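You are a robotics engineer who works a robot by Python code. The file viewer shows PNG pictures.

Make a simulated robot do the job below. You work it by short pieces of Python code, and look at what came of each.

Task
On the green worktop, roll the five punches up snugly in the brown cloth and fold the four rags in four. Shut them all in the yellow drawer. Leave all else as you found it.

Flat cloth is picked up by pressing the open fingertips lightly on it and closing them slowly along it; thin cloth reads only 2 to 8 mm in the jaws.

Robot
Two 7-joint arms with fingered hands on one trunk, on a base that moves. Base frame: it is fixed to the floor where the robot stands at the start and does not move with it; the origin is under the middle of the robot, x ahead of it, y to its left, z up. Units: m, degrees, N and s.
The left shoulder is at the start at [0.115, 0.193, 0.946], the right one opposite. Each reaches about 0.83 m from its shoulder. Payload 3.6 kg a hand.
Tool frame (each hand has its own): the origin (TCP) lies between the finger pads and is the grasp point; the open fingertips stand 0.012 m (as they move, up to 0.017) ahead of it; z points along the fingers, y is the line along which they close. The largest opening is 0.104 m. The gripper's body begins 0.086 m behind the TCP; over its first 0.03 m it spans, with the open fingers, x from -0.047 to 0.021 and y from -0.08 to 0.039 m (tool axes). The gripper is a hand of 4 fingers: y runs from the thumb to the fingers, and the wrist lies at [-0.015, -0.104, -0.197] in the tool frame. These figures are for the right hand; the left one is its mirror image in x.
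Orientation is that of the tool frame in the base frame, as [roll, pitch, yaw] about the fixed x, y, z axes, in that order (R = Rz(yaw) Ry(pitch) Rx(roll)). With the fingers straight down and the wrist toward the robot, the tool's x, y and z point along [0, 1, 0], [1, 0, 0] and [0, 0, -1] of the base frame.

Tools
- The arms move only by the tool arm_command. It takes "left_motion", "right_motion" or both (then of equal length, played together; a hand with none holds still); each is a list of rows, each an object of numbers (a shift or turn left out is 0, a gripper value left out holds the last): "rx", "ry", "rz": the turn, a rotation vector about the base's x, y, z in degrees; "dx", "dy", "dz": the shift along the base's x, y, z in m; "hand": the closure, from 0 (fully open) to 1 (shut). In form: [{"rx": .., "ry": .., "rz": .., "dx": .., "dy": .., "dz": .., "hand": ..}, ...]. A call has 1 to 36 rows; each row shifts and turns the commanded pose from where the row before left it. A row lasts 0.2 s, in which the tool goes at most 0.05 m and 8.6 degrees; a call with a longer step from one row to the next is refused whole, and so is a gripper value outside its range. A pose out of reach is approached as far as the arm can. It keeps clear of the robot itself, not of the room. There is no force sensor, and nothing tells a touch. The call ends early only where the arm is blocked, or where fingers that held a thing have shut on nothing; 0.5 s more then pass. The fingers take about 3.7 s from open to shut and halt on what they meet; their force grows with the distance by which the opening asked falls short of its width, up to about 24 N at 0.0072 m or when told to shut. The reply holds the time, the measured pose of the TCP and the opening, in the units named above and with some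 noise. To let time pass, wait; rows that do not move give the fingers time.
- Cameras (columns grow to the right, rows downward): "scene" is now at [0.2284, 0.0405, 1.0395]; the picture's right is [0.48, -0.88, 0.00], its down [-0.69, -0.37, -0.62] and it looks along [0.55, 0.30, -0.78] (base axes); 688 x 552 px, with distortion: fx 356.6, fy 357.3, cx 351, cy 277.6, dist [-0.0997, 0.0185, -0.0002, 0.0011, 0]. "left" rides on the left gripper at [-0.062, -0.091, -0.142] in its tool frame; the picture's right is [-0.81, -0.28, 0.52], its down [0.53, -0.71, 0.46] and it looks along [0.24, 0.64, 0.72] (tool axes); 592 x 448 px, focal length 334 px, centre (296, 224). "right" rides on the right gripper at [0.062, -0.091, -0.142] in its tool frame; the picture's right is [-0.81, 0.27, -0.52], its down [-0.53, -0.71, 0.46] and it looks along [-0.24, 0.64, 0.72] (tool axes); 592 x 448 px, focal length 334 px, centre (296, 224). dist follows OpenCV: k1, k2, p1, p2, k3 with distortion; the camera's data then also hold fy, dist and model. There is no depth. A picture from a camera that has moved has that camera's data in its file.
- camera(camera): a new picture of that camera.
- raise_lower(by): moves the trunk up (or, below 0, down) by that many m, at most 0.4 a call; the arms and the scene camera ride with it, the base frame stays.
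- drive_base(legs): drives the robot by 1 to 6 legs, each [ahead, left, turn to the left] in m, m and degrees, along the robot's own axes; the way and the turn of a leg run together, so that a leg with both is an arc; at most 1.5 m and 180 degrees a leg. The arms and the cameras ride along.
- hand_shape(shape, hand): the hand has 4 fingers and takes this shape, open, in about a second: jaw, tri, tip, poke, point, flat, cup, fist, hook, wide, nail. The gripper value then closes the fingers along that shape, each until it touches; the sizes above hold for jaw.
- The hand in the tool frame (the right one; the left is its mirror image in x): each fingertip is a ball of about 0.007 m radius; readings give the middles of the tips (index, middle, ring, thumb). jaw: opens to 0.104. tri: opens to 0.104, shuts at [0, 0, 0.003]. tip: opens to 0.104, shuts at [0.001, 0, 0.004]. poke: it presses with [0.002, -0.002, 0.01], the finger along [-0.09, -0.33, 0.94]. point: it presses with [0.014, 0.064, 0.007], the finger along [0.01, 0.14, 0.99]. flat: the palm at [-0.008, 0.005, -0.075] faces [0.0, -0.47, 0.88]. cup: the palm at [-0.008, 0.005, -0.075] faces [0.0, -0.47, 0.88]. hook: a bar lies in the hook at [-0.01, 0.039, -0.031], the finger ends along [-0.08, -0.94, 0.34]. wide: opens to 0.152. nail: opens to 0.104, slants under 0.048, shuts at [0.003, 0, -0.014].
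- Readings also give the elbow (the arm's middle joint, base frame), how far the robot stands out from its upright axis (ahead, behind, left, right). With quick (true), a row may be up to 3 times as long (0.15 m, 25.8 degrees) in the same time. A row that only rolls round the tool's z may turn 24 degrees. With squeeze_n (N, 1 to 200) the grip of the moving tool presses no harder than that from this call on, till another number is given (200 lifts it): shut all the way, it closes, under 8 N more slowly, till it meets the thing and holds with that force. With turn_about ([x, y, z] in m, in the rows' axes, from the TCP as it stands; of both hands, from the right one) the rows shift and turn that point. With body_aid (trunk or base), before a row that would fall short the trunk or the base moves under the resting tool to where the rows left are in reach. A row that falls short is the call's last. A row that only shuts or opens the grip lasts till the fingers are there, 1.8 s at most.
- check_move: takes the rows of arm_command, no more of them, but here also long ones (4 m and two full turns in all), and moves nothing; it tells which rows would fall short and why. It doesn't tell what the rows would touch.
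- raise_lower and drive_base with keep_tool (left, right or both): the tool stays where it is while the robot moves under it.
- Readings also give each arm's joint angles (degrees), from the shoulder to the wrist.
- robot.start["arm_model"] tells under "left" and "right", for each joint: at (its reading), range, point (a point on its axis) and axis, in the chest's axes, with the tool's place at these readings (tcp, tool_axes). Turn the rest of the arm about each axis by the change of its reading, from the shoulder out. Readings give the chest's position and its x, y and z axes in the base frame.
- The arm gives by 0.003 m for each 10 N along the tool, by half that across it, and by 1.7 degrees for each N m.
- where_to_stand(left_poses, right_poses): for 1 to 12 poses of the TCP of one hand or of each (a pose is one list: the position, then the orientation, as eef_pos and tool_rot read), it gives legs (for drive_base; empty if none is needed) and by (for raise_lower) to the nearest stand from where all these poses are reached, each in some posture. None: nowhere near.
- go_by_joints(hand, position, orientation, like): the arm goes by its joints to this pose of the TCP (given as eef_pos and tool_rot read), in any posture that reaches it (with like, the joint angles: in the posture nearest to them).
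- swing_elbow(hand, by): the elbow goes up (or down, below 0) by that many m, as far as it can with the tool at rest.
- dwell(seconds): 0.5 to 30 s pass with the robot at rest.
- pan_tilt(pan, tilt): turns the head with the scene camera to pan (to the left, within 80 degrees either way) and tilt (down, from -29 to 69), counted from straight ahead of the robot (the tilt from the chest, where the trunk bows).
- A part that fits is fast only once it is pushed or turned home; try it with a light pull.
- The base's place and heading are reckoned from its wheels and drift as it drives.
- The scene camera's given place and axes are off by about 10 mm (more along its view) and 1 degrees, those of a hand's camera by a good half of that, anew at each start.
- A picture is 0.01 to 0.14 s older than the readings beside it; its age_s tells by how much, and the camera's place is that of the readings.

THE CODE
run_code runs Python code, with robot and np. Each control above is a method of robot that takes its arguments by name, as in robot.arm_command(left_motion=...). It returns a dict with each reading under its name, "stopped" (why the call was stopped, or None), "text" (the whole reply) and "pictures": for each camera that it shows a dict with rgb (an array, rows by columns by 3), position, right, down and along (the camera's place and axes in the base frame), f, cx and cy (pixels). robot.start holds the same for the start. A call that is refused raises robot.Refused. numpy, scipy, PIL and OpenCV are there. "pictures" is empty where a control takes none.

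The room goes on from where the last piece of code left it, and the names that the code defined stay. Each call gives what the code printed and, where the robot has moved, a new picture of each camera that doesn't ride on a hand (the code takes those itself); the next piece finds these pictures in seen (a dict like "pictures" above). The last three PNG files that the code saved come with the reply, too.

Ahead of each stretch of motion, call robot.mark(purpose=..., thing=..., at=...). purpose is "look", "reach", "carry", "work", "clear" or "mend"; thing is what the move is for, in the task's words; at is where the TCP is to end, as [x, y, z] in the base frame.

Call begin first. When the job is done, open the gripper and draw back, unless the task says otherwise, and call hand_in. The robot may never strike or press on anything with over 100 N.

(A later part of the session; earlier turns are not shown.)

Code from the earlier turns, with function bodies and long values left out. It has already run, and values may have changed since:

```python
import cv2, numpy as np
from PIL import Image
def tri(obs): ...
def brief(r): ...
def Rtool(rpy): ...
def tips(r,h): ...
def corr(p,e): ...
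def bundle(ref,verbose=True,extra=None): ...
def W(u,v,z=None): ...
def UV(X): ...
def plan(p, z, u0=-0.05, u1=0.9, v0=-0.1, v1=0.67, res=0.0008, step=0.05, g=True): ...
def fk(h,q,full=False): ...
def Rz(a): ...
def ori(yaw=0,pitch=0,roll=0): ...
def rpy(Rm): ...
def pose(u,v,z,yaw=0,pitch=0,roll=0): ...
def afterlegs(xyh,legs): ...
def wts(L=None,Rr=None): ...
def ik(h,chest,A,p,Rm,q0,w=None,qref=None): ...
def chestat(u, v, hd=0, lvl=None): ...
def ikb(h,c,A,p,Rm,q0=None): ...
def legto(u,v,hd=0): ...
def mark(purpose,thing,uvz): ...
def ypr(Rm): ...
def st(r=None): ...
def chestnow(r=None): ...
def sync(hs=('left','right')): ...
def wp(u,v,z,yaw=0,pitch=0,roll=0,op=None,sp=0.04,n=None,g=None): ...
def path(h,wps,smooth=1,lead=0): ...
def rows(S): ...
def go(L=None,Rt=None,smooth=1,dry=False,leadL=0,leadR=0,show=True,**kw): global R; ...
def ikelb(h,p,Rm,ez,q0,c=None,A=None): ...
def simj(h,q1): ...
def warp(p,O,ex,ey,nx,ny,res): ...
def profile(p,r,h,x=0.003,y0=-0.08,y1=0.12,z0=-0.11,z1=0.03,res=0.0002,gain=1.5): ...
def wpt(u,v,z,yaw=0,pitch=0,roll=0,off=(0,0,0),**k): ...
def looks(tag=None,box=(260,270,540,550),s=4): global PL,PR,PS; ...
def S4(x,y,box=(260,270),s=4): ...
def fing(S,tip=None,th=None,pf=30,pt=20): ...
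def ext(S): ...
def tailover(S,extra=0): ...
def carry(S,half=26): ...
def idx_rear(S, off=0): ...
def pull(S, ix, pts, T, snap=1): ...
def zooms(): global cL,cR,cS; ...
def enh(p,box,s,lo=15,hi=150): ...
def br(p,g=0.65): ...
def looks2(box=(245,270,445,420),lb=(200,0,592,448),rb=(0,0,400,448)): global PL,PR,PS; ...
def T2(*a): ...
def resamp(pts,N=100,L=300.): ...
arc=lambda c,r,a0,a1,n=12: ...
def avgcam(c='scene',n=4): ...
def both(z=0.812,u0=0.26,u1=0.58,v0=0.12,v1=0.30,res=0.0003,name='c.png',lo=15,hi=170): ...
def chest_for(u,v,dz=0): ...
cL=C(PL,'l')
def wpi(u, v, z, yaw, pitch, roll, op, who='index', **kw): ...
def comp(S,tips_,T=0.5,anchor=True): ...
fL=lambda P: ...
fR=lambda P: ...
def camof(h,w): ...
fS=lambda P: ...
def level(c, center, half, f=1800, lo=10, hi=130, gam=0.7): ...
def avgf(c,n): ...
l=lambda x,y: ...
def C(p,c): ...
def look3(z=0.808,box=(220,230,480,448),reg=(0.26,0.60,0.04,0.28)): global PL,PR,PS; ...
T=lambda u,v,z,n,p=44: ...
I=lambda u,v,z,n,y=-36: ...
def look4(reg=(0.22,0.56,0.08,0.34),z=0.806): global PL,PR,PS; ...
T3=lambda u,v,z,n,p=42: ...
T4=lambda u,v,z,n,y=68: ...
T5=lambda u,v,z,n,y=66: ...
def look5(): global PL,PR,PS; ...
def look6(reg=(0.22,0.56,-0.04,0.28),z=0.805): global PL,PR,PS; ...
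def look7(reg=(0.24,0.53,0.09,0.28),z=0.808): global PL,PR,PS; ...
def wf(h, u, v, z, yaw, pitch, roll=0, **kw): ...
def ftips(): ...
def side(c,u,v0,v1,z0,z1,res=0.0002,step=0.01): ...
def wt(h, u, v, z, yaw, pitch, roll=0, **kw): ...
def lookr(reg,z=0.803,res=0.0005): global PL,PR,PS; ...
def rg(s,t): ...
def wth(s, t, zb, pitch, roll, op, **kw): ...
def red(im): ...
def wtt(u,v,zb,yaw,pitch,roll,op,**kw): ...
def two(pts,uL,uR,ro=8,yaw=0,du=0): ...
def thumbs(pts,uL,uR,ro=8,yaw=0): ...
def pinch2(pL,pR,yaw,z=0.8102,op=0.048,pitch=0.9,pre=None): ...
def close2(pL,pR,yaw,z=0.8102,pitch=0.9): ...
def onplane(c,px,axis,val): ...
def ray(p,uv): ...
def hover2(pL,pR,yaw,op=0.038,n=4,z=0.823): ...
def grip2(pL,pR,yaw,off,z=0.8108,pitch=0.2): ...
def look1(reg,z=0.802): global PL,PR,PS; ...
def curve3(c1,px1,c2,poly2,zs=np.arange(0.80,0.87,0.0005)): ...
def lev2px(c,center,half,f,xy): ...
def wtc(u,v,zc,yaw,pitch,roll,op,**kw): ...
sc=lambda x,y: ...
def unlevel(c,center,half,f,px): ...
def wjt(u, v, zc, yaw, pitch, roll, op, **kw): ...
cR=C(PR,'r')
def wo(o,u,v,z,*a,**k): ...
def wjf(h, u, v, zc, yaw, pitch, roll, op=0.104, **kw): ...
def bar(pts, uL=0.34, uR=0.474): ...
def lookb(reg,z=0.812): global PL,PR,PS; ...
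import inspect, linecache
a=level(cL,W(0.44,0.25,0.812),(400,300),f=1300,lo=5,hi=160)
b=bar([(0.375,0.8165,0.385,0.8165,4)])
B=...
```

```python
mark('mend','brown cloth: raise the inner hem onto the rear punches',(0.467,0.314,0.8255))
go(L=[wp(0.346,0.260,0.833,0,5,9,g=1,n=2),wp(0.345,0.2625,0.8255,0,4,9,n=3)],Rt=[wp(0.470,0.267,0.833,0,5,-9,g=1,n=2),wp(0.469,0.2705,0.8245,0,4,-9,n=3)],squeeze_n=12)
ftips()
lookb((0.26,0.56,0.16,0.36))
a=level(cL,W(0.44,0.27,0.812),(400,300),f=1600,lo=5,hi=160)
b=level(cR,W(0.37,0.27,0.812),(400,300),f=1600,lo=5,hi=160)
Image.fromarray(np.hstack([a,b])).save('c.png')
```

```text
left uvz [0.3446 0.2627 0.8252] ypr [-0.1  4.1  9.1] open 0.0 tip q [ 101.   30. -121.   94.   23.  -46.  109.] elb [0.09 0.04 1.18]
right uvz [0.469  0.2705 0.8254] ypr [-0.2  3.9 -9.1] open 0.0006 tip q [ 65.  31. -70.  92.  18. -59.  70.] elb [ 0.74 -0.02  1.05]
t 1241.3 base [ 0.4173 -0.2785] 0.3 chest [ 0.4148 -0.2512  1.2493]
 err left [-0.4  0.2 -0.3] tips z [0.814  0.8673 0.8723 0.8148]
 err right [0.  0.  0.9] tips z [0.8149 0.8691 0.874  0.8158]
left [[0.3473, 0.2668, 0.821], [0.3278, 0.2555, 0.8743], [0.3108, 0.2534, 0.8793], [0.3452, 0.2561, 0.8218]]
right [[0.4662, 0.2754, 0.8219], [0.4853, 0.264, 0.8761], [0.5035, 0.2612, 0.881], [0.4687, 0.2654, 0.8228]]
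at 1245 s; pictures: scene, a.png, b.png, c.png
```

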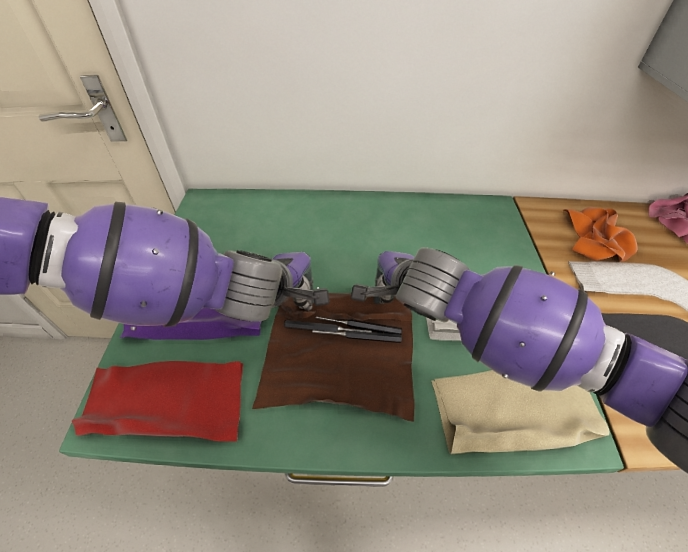

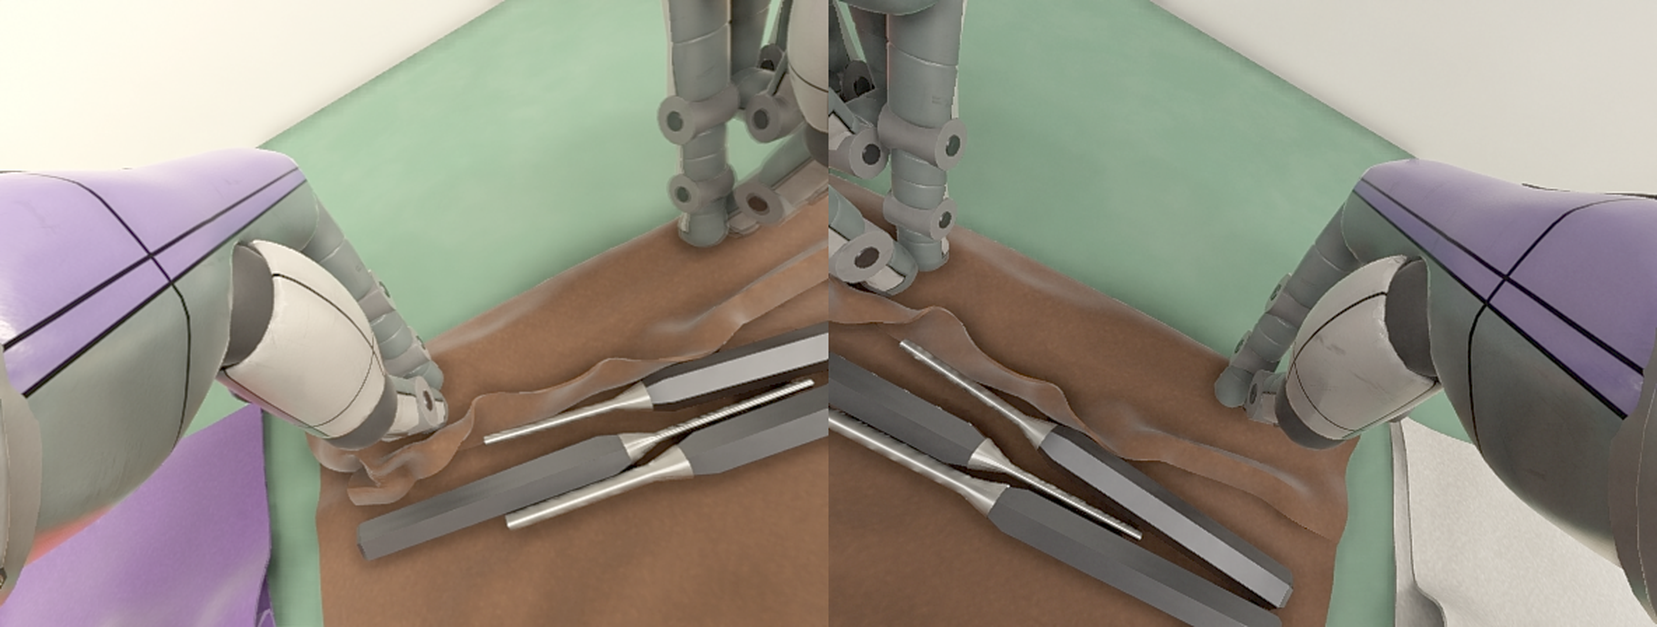

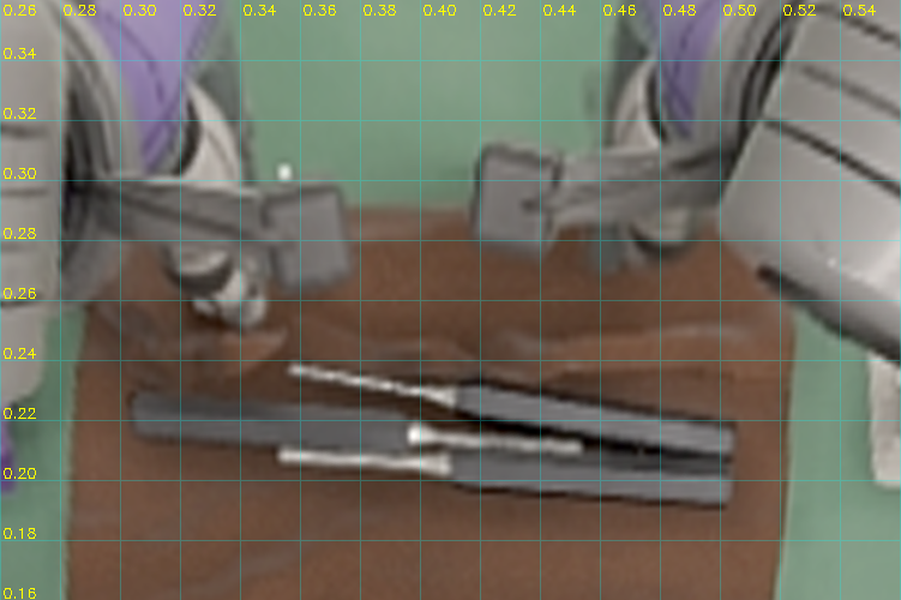

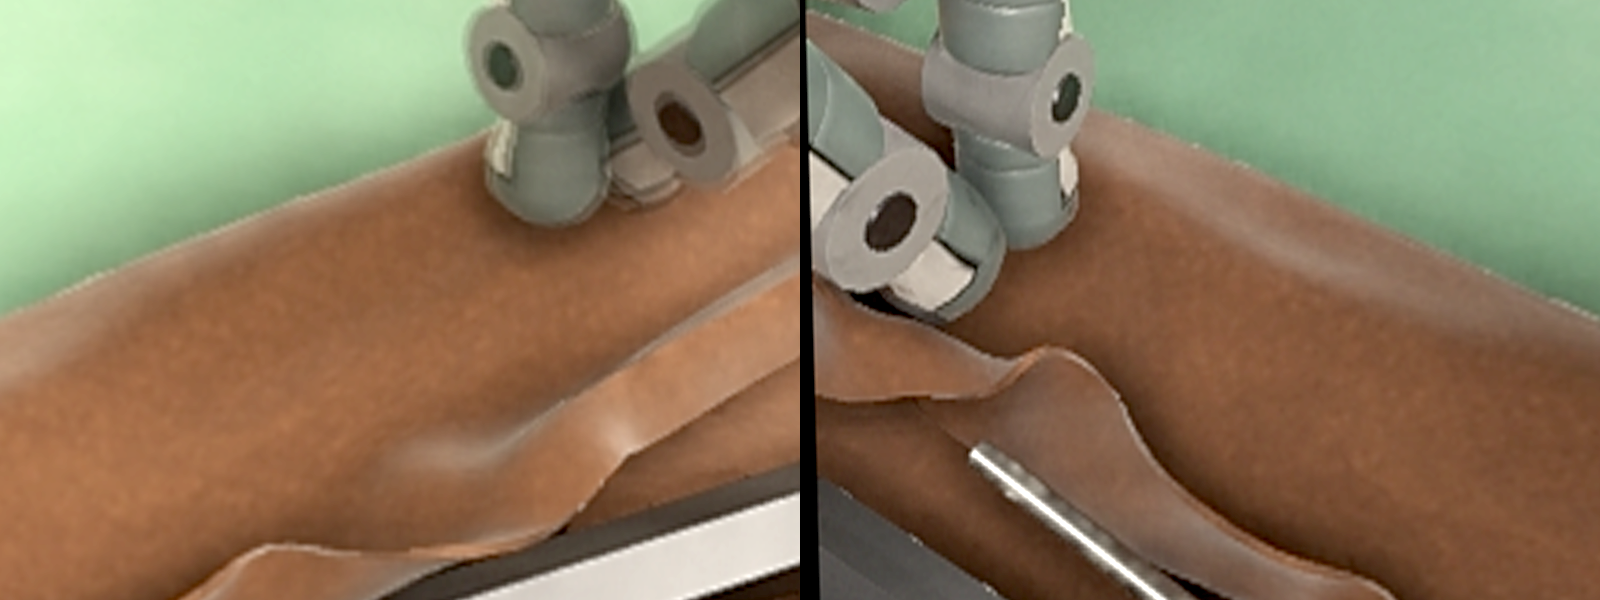

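```python
r=robot.camera(camera='left')
print(r['text'][:900])
lookb((0.26,0.56,0.16,0.36))
a=level(cL,W(0.46,0.27,0.822),(400,300),f=2200,lo=5,hi=160)
b=level(cR,W(0.345,0.265,0.822),(400,300),f=2200,lo=5,hi=160)
Image.fromarray(np.hstack([a,b])).save('c.png')
```

```text
taken
at 1245 s; pictures: a.png, b.png, c.png
```

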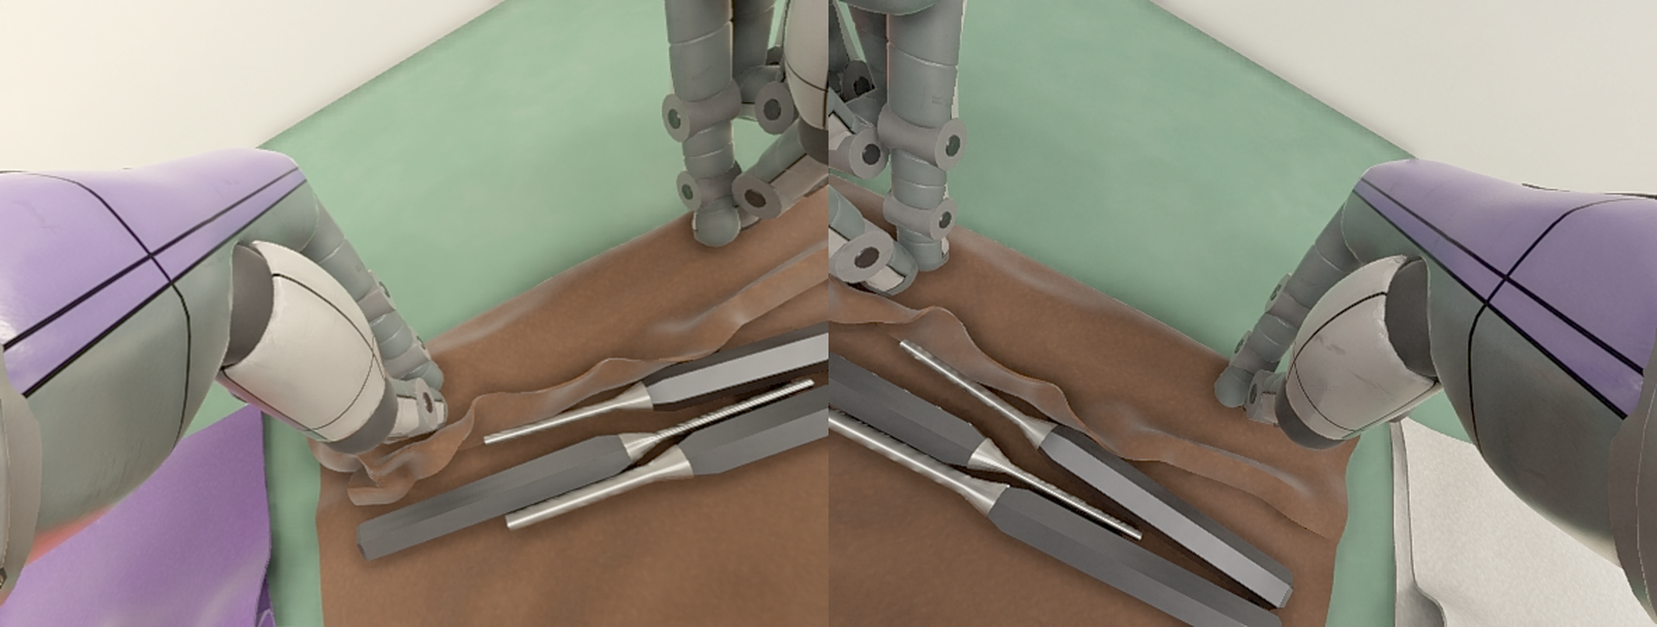

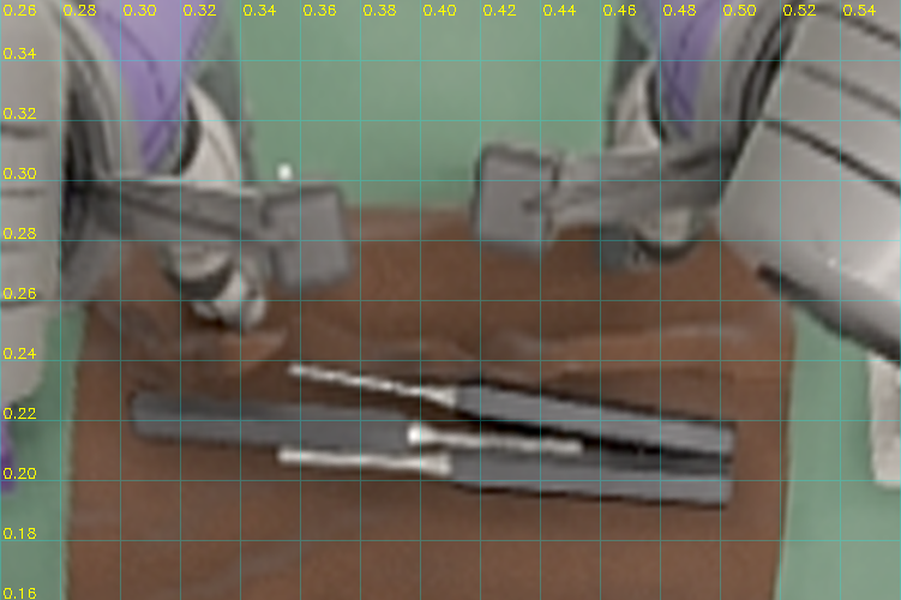

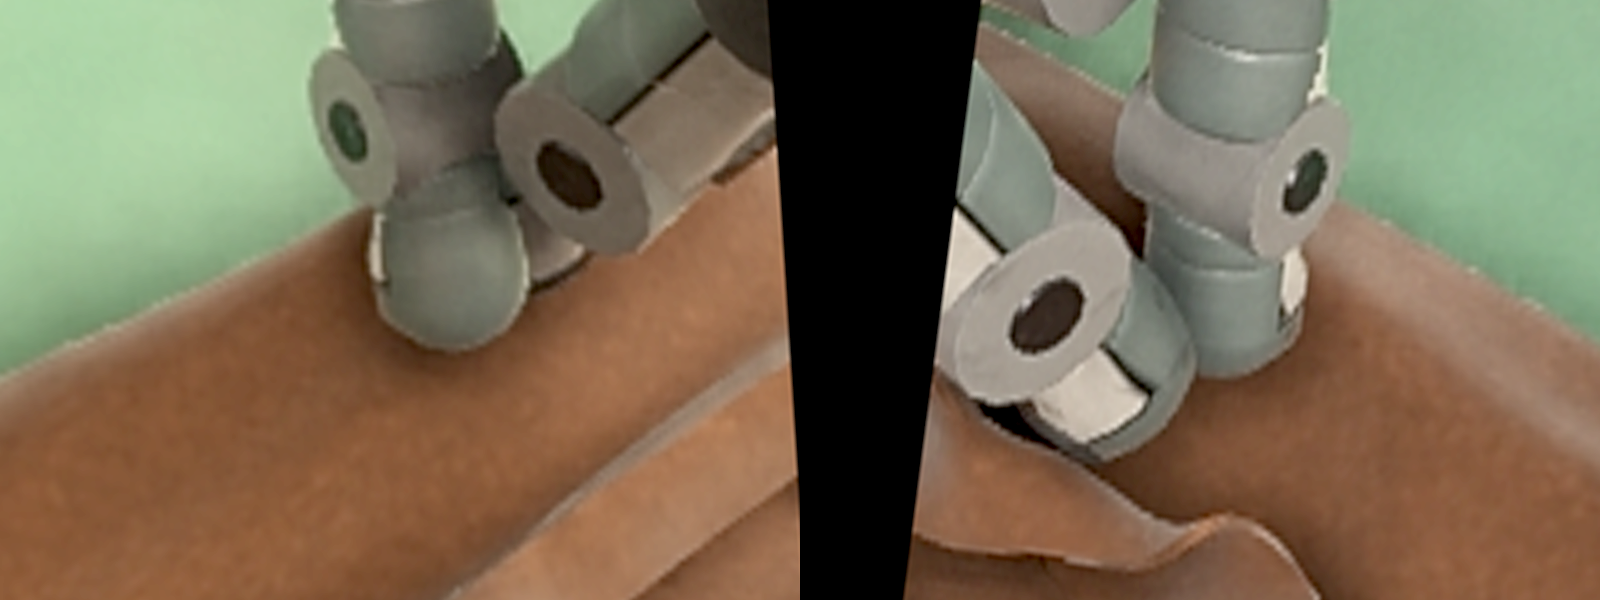

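```python
go(L=[wp(0.345,0.2615,0.829,0,2,9,op=0.003,n=3),wp(0.345,0.2615,0.828,0,1,9,n=3)],Rt=[wp(0.469,0.2675,0.830,0,2,-9,op=0.003,n=3),wp(0.469,0.2665,0.829,0,1,-9,n=3)],squeeze_n=7,smooth=0)
ftips()
go(L=[wp(0.345,0.2625,0.8248,0,1,9,n=2),wp(0.345,0.2905,0.8248,0,1,9,n=5)],Rt=[wp(0.469,0.2665,0.8248,0,1,-9,n=2),wp(0.469,0.2945,0.8248,0,1,-9,n=5)],smooth=0)
ftips()
lookb((0.26,0.56,0.16,0.36))
a=level(cL,W(0.44,0.28,0.812),(400,300),f=1600,lo=5,hi=160)
b=level(cR,W(0.37,0.28,0.812),(400,300),f=1600,lo=5,hi=160)
Image.fromarray(np.hstack([a,b])).save('c.png')
```

```text
left uvz [0.3446 0.2621 0.8283] ypr [-0.   1.2  9.1] open 0.0067 tip q [ 102.   29. -122.   94.   29.  -44.  106.] elb [0.09 0.04 1.19]
right uvz [0.469  0.267  0.8286] ypr [-0.2  0.9 -9.1] open 0.0 tip q [ 66.  30. -69.  92.  22. -61.  68.] elb [ 0.74 -0.02  1.05]
t 1246.7 base [ 0.4173 -0.2785] 0.3 chest [ 0.4148 -0.251   1.2493]
 err left [-0.4  0.6  0.3] tips z [0.8179 0.8667 0.8712 0.8177]
 err right [ 0.   0.5 -0.4] tips z [0.8187 0.8668 0.8729 0.8182]
left [[0.347, 0.2706, 0.8249], [0.3282, 0.2568, 0.8737], [0.312, 0.2539, 0.8782], [0.3454, 0.2506, 0.8247]]
right [[0.4651, 0.272, 0.8257], [0.4842, 0.2617, 0.8738], [0.5025, 0.2588, 0.8799], [0.4692, 0.2567, 0.8252]]
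left uvz [0.3453 0.2909 0.8251] ypr [0.  0.8 9.1] open 0.0017 tip q [ 103.   26. -123.   85.   34.  -39.  102.] elb [0.11 0.05 1.19]
right uvz [0.4689 0.2947 0.8251] ypr [-0.2  0.9 -9.1] open 0.0058 tip q [ 68.  27. -69.  84.  25. -57.  65.] elb [ 0.72 -0.01  1.06]
t 1248.9 base [ 0.4173 -0.2785] 0.3 chest [ 0.4149 -0.2513  1.25  ]
 err left [0.3 0.4 0.3] tips z [0.8137 0.8635 0.8681 0.8153]
 err right [-0.1  0.2  0.3] tips z [0.8149 0.8638 0.8694 0.8151]
left [[0.3468, 0.2999, 0.8207], [0.3289, 0.2859, 0.8705], [0.3127, 0.283, 0.8751], [0.3454, 0.2809, 0.8223]]
right [[0.4677, 0.3031, 0.8219], [0.4845, 0.2911, 0.8708], [0.5024, 0.2865, 0.8764], [0.4686, 0.2848, 0.8221]]
at 1249 s; pictures: scene, a.png, b.png, c.png
```

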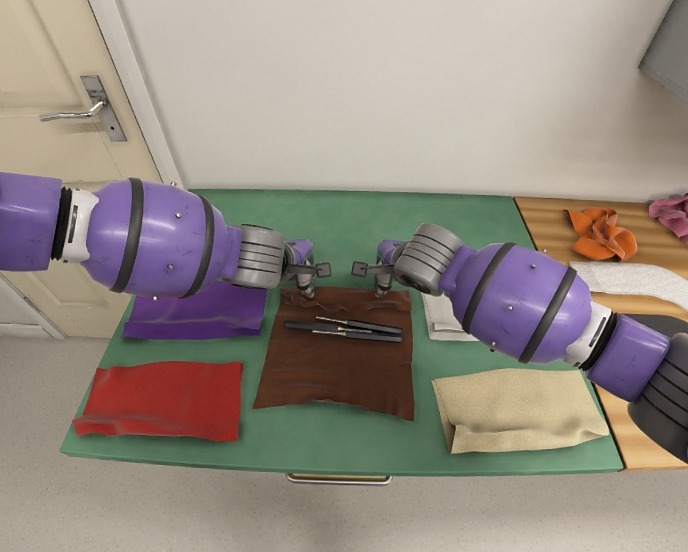

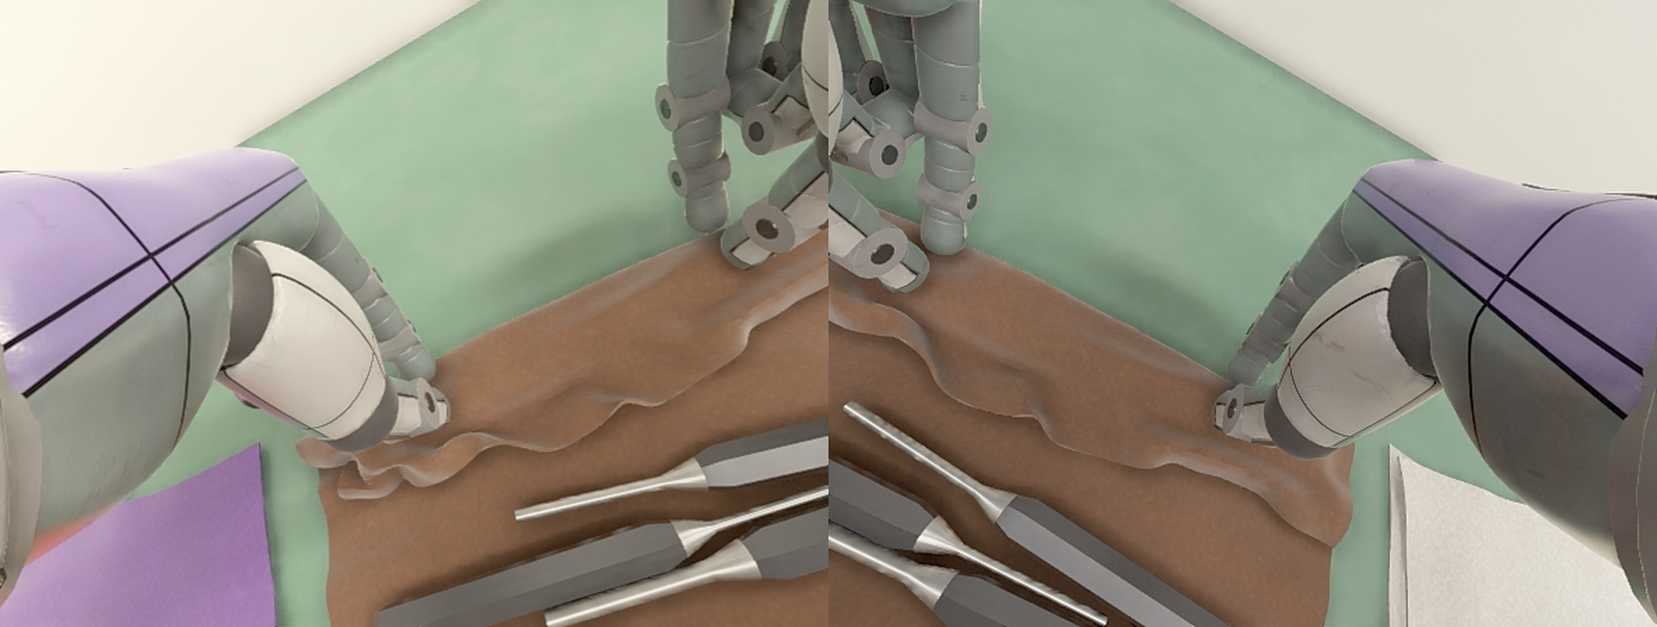

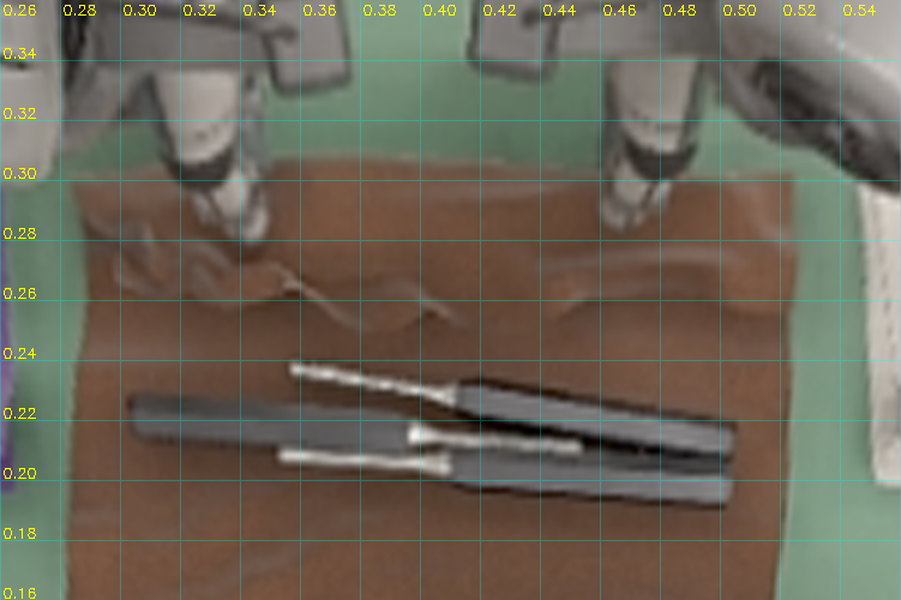

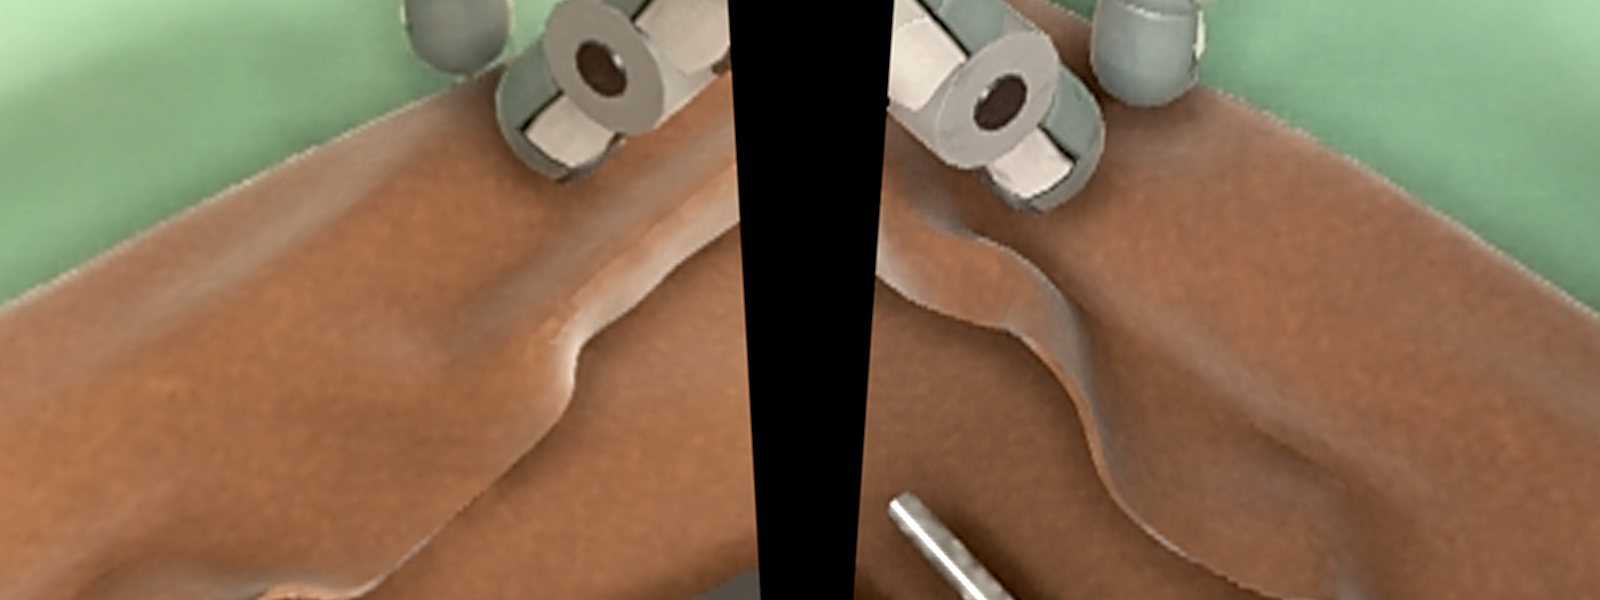

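```python
go(L=[wp(0.345,0.3205,0.8247,0,1,9,n=5)],Rt=[wp(0.469,0.3235,0.8247,0,1,-9,n=5)],smooth=0)
ftips()
lookb((0.26,0.56,0.16,0.36))
a=level(cL,W(0.44,0.29,0.812),(400,300),f=1400,lo=5,hi=160)
b=level(cR,W(0.37,0.29,0.812),(400,300),f=1400,lo=5,hi=160)
Image.fromarray(np.hstack([a,b])).save('c.png')
```

```text
left uvz [0.3448 0.3202 0.8243] ypr [0.  0.7 9.1] open 0.0017 tip q [ 103.   22. -123.   76.   41.  -34.   97.] elb [0.12 0.06 1.19]
right uvz [0.4686 0.3239 0.8252] ypr [-0.2  0.9 -9.1] open 0.0035 tip q [ 72.  24. -70.  76.  28. -54.  61.] elb [0.71 0.01 1.06]
t 1250.4 base [ 0.4173 -0.2785] 0.3 chest [ 0.4149 -0.2513  1.2498]
 err left [-0.2 -0.3 -0.4] tips z [0.8129 0.8627 0.8673 0.814 ]
 err right [-0.4  0.4  0.5] tips z [0.815  0.8639 0.8695 0.8145]
left [[0.3463, 0.3292, 0.8199], [0.3284, 0.3153, 0.8697], [0.3122, 0.3124, 0.8743], [0.3453, 0.3106, 0.821]]
right [[0.4674, 0.3323, 0.822], [0.4843, 0.3203, 0.8709], [0.5022, 0.3157, 0.8765], [0.4676, 0.314, 0.8215]]
at 1251 s; pictures: scene, a.png, b.png, c.png
```

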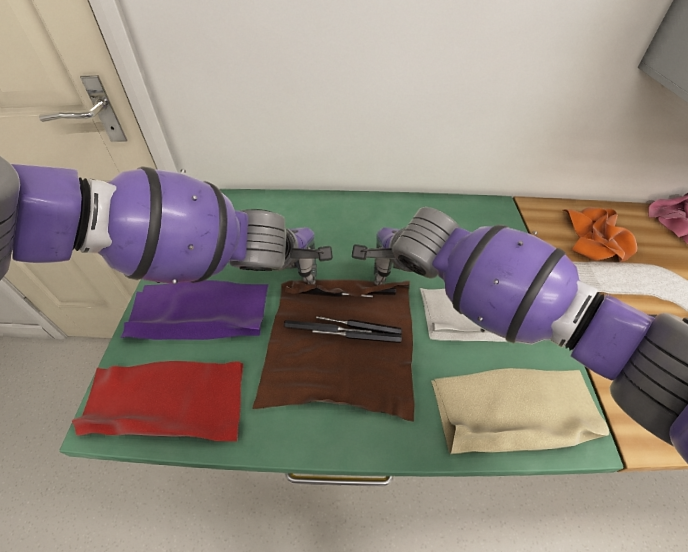

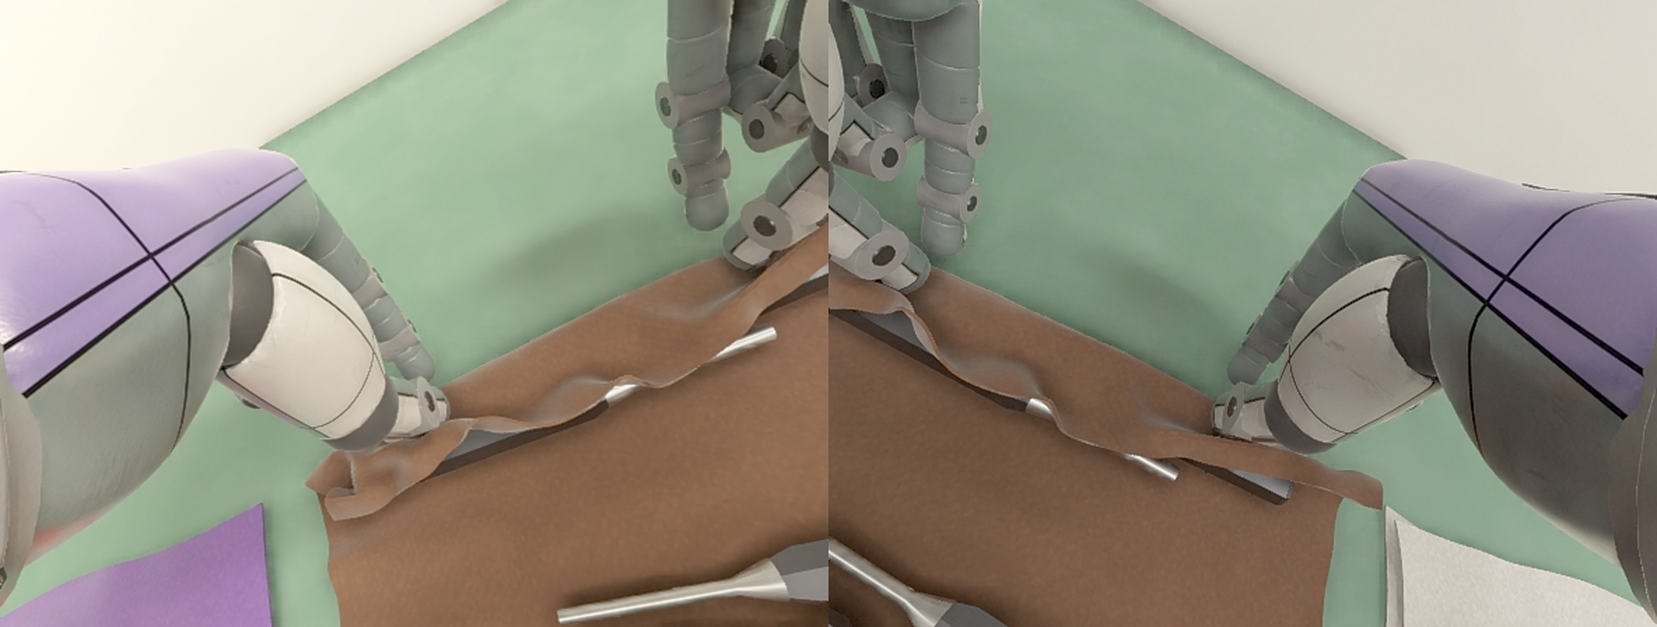

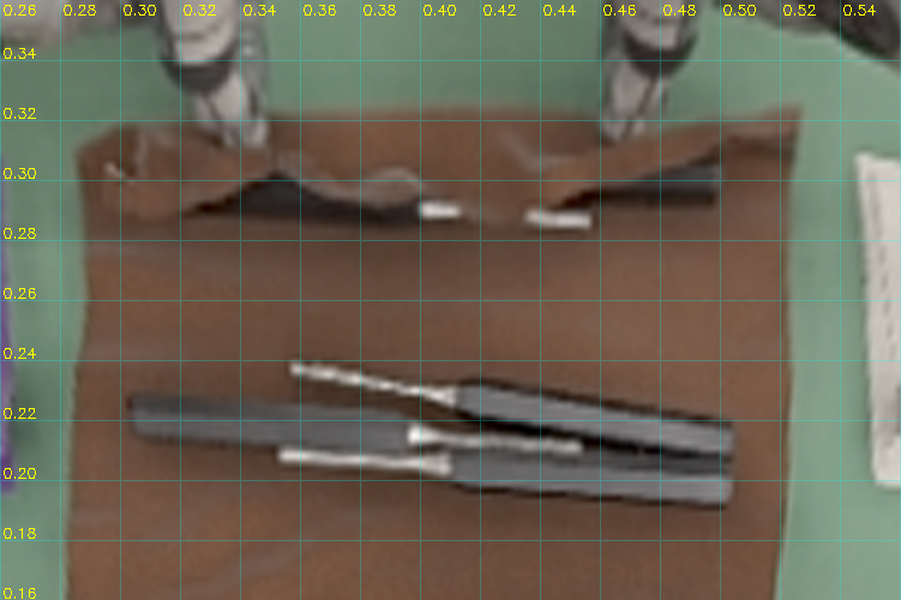

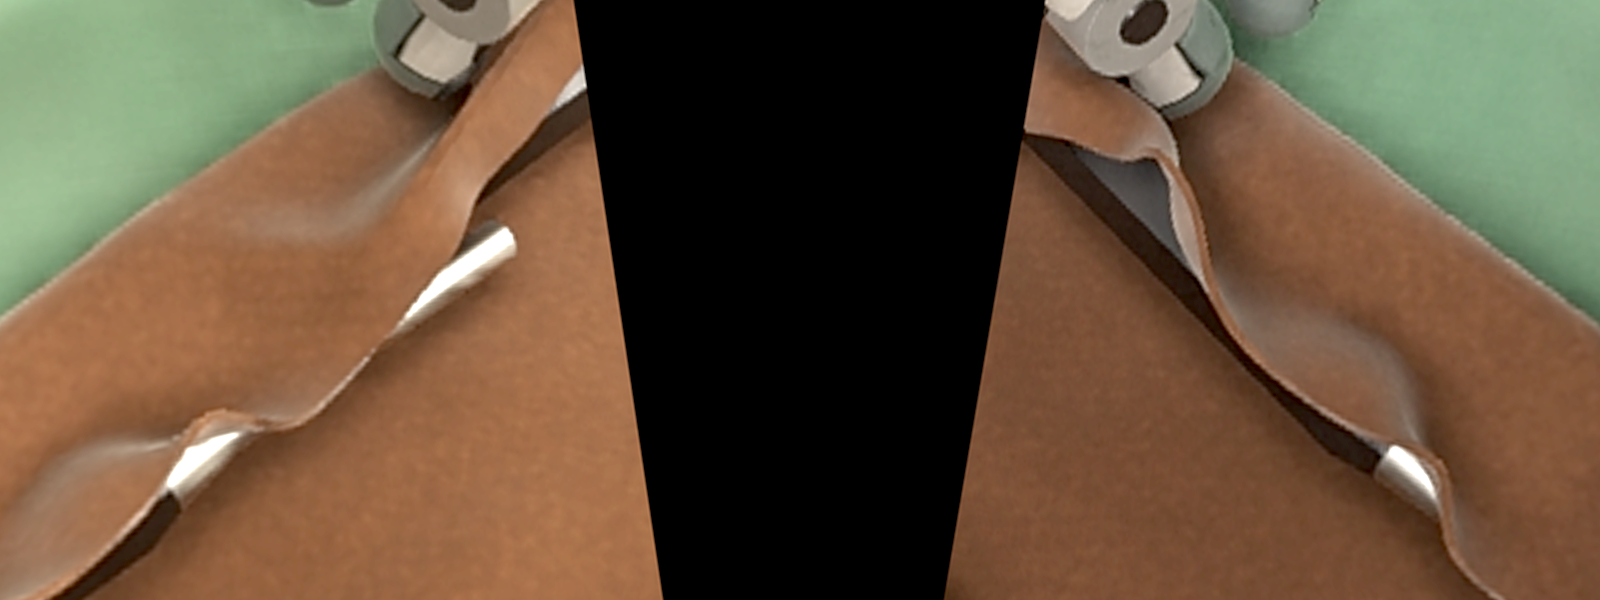

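```python
mark('work','three front punches: push them up to the other two',(0.478,0.242,0.817))
go(L=[wp(0.345,0.321,0.842,0,1,9,n=2),wp(0.360,0.20,0.845,0,-2,10,n=4),wp(0.367,0.180,0.826,0,-3,10,n=2),wp(0.367,0.182,0.8155,0,-3,10,n=2)],
   Rt=[wp(0.469,0.324,0.842,0,1,-9,n=2),wp(0.476,0.19,0.845,0,-2,-10,n=4),wp(0.479,0.169,0.826,0,-3,-10,n=2),wp(0.479,0.171,0.8168,0,-3,-10,n=2)],show=False)
go(L=[wp(0.367,0.213,0.8152,0,-3,10,n=7)],Rt=[wp(0.479,0.208,0.8165,0,-3,-10,n=7)],smooth=0)
ftips()
lookb((0.26,0.56,0.04,0.36))
```

```text
left uvz [0.3665 0.2122 0.816 ] ypr [ 0.2 -3.  10. ] open 0.002 tip q [ 102.   28. -123.  100.   29.  -49.  110.] elb [0.09 0.04 1.18]
right uvz [0.479  0.2084 0.8175] ypr [ -0.2  -3.  -10. ] open 0.0012 tip q [ 62.  36. -70. 103.  23. -64.  72.] elb [ 0.77 -0.04  1.05]
t 1255.3 base [ 0.4173 -0.2784] 0.3 chest [ 0.4148 -0.2511  1.2495]
 err left [-0.5 -0.8  0.8] tips z [0.805  0.8544 0.8585 0.8064]
 err right [0.  0.4 1. ] tips z [0.8067 0.856  0.8617 0.8074]
left [[0.3681, 0.2213, 0.812], [0.3493, 0.2101, 0.8614], [0.3316, 0.2062, 0.8655], [0.367, 0.2024, 0.8134]]
right [[0.4777, 0.2167, 0.8137], [0.4954, 0.2079, 0.863], [0.5134, 0.2038, 0.8687], [0.4779, 0.1984, 0.8144]]
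at 1256 s; pictures: scene, a.png, b.png
```

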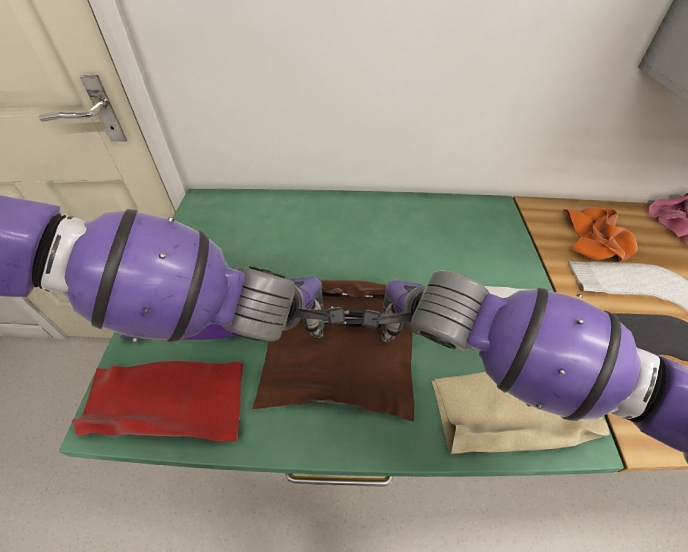

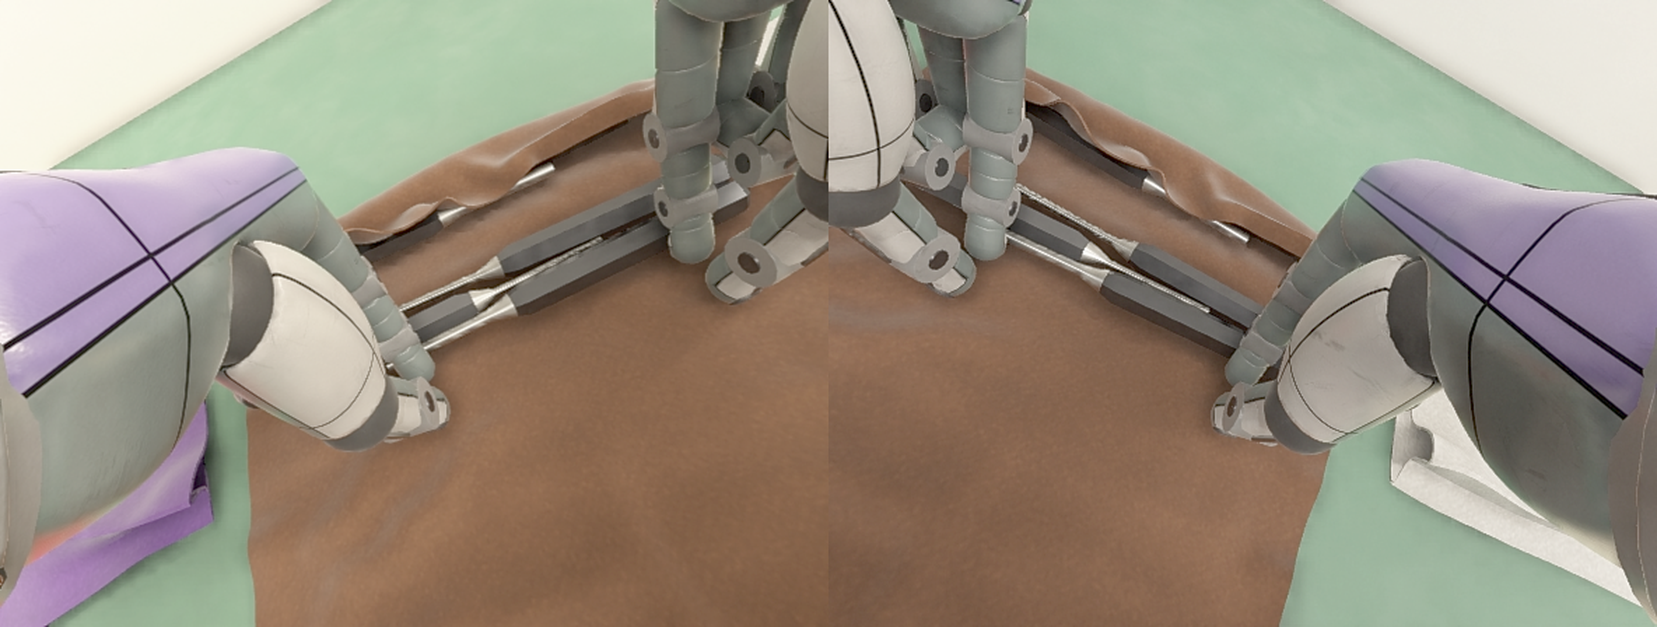

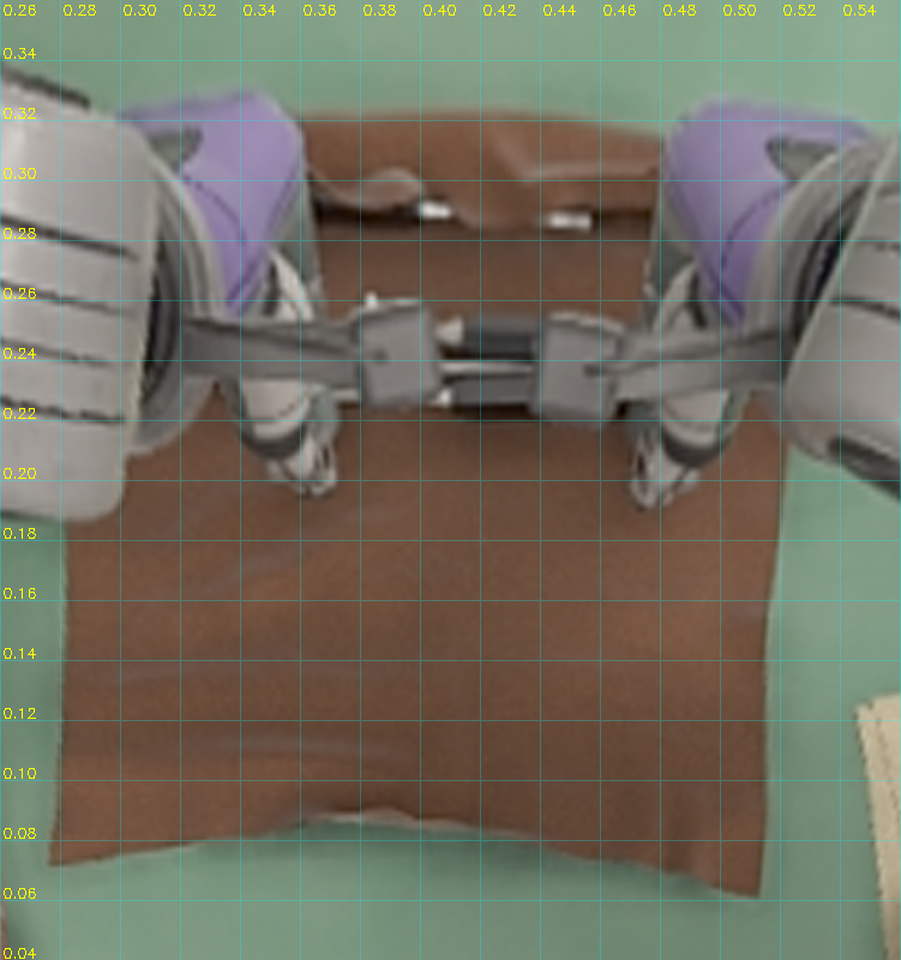

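```python
a=level(cL,W(0.43,0.285,0.812),(700,250),f=3400,lo=5,hi=170)
b=level(cR,W(0.41,0.285,0.812),(700,250),f=3400,lo=5,hi=170)
Image.fromarray(np.vstack([a,b])).save('a.png')
print(UV(cL['position']),UV(cR['position']))
Image.fromarray(np.hstack([plan(br(c,0.7),0.8098,0.34,0.50,0.22,0.33,res=0.0002,step=0.01) for c in (cL,cR)])).save('b.png')
```

```text
[0.397  0.1262 0.9679] [0.4441 0.1224 0.9729]
at 1256 s; pictures: a.png, b.png
```

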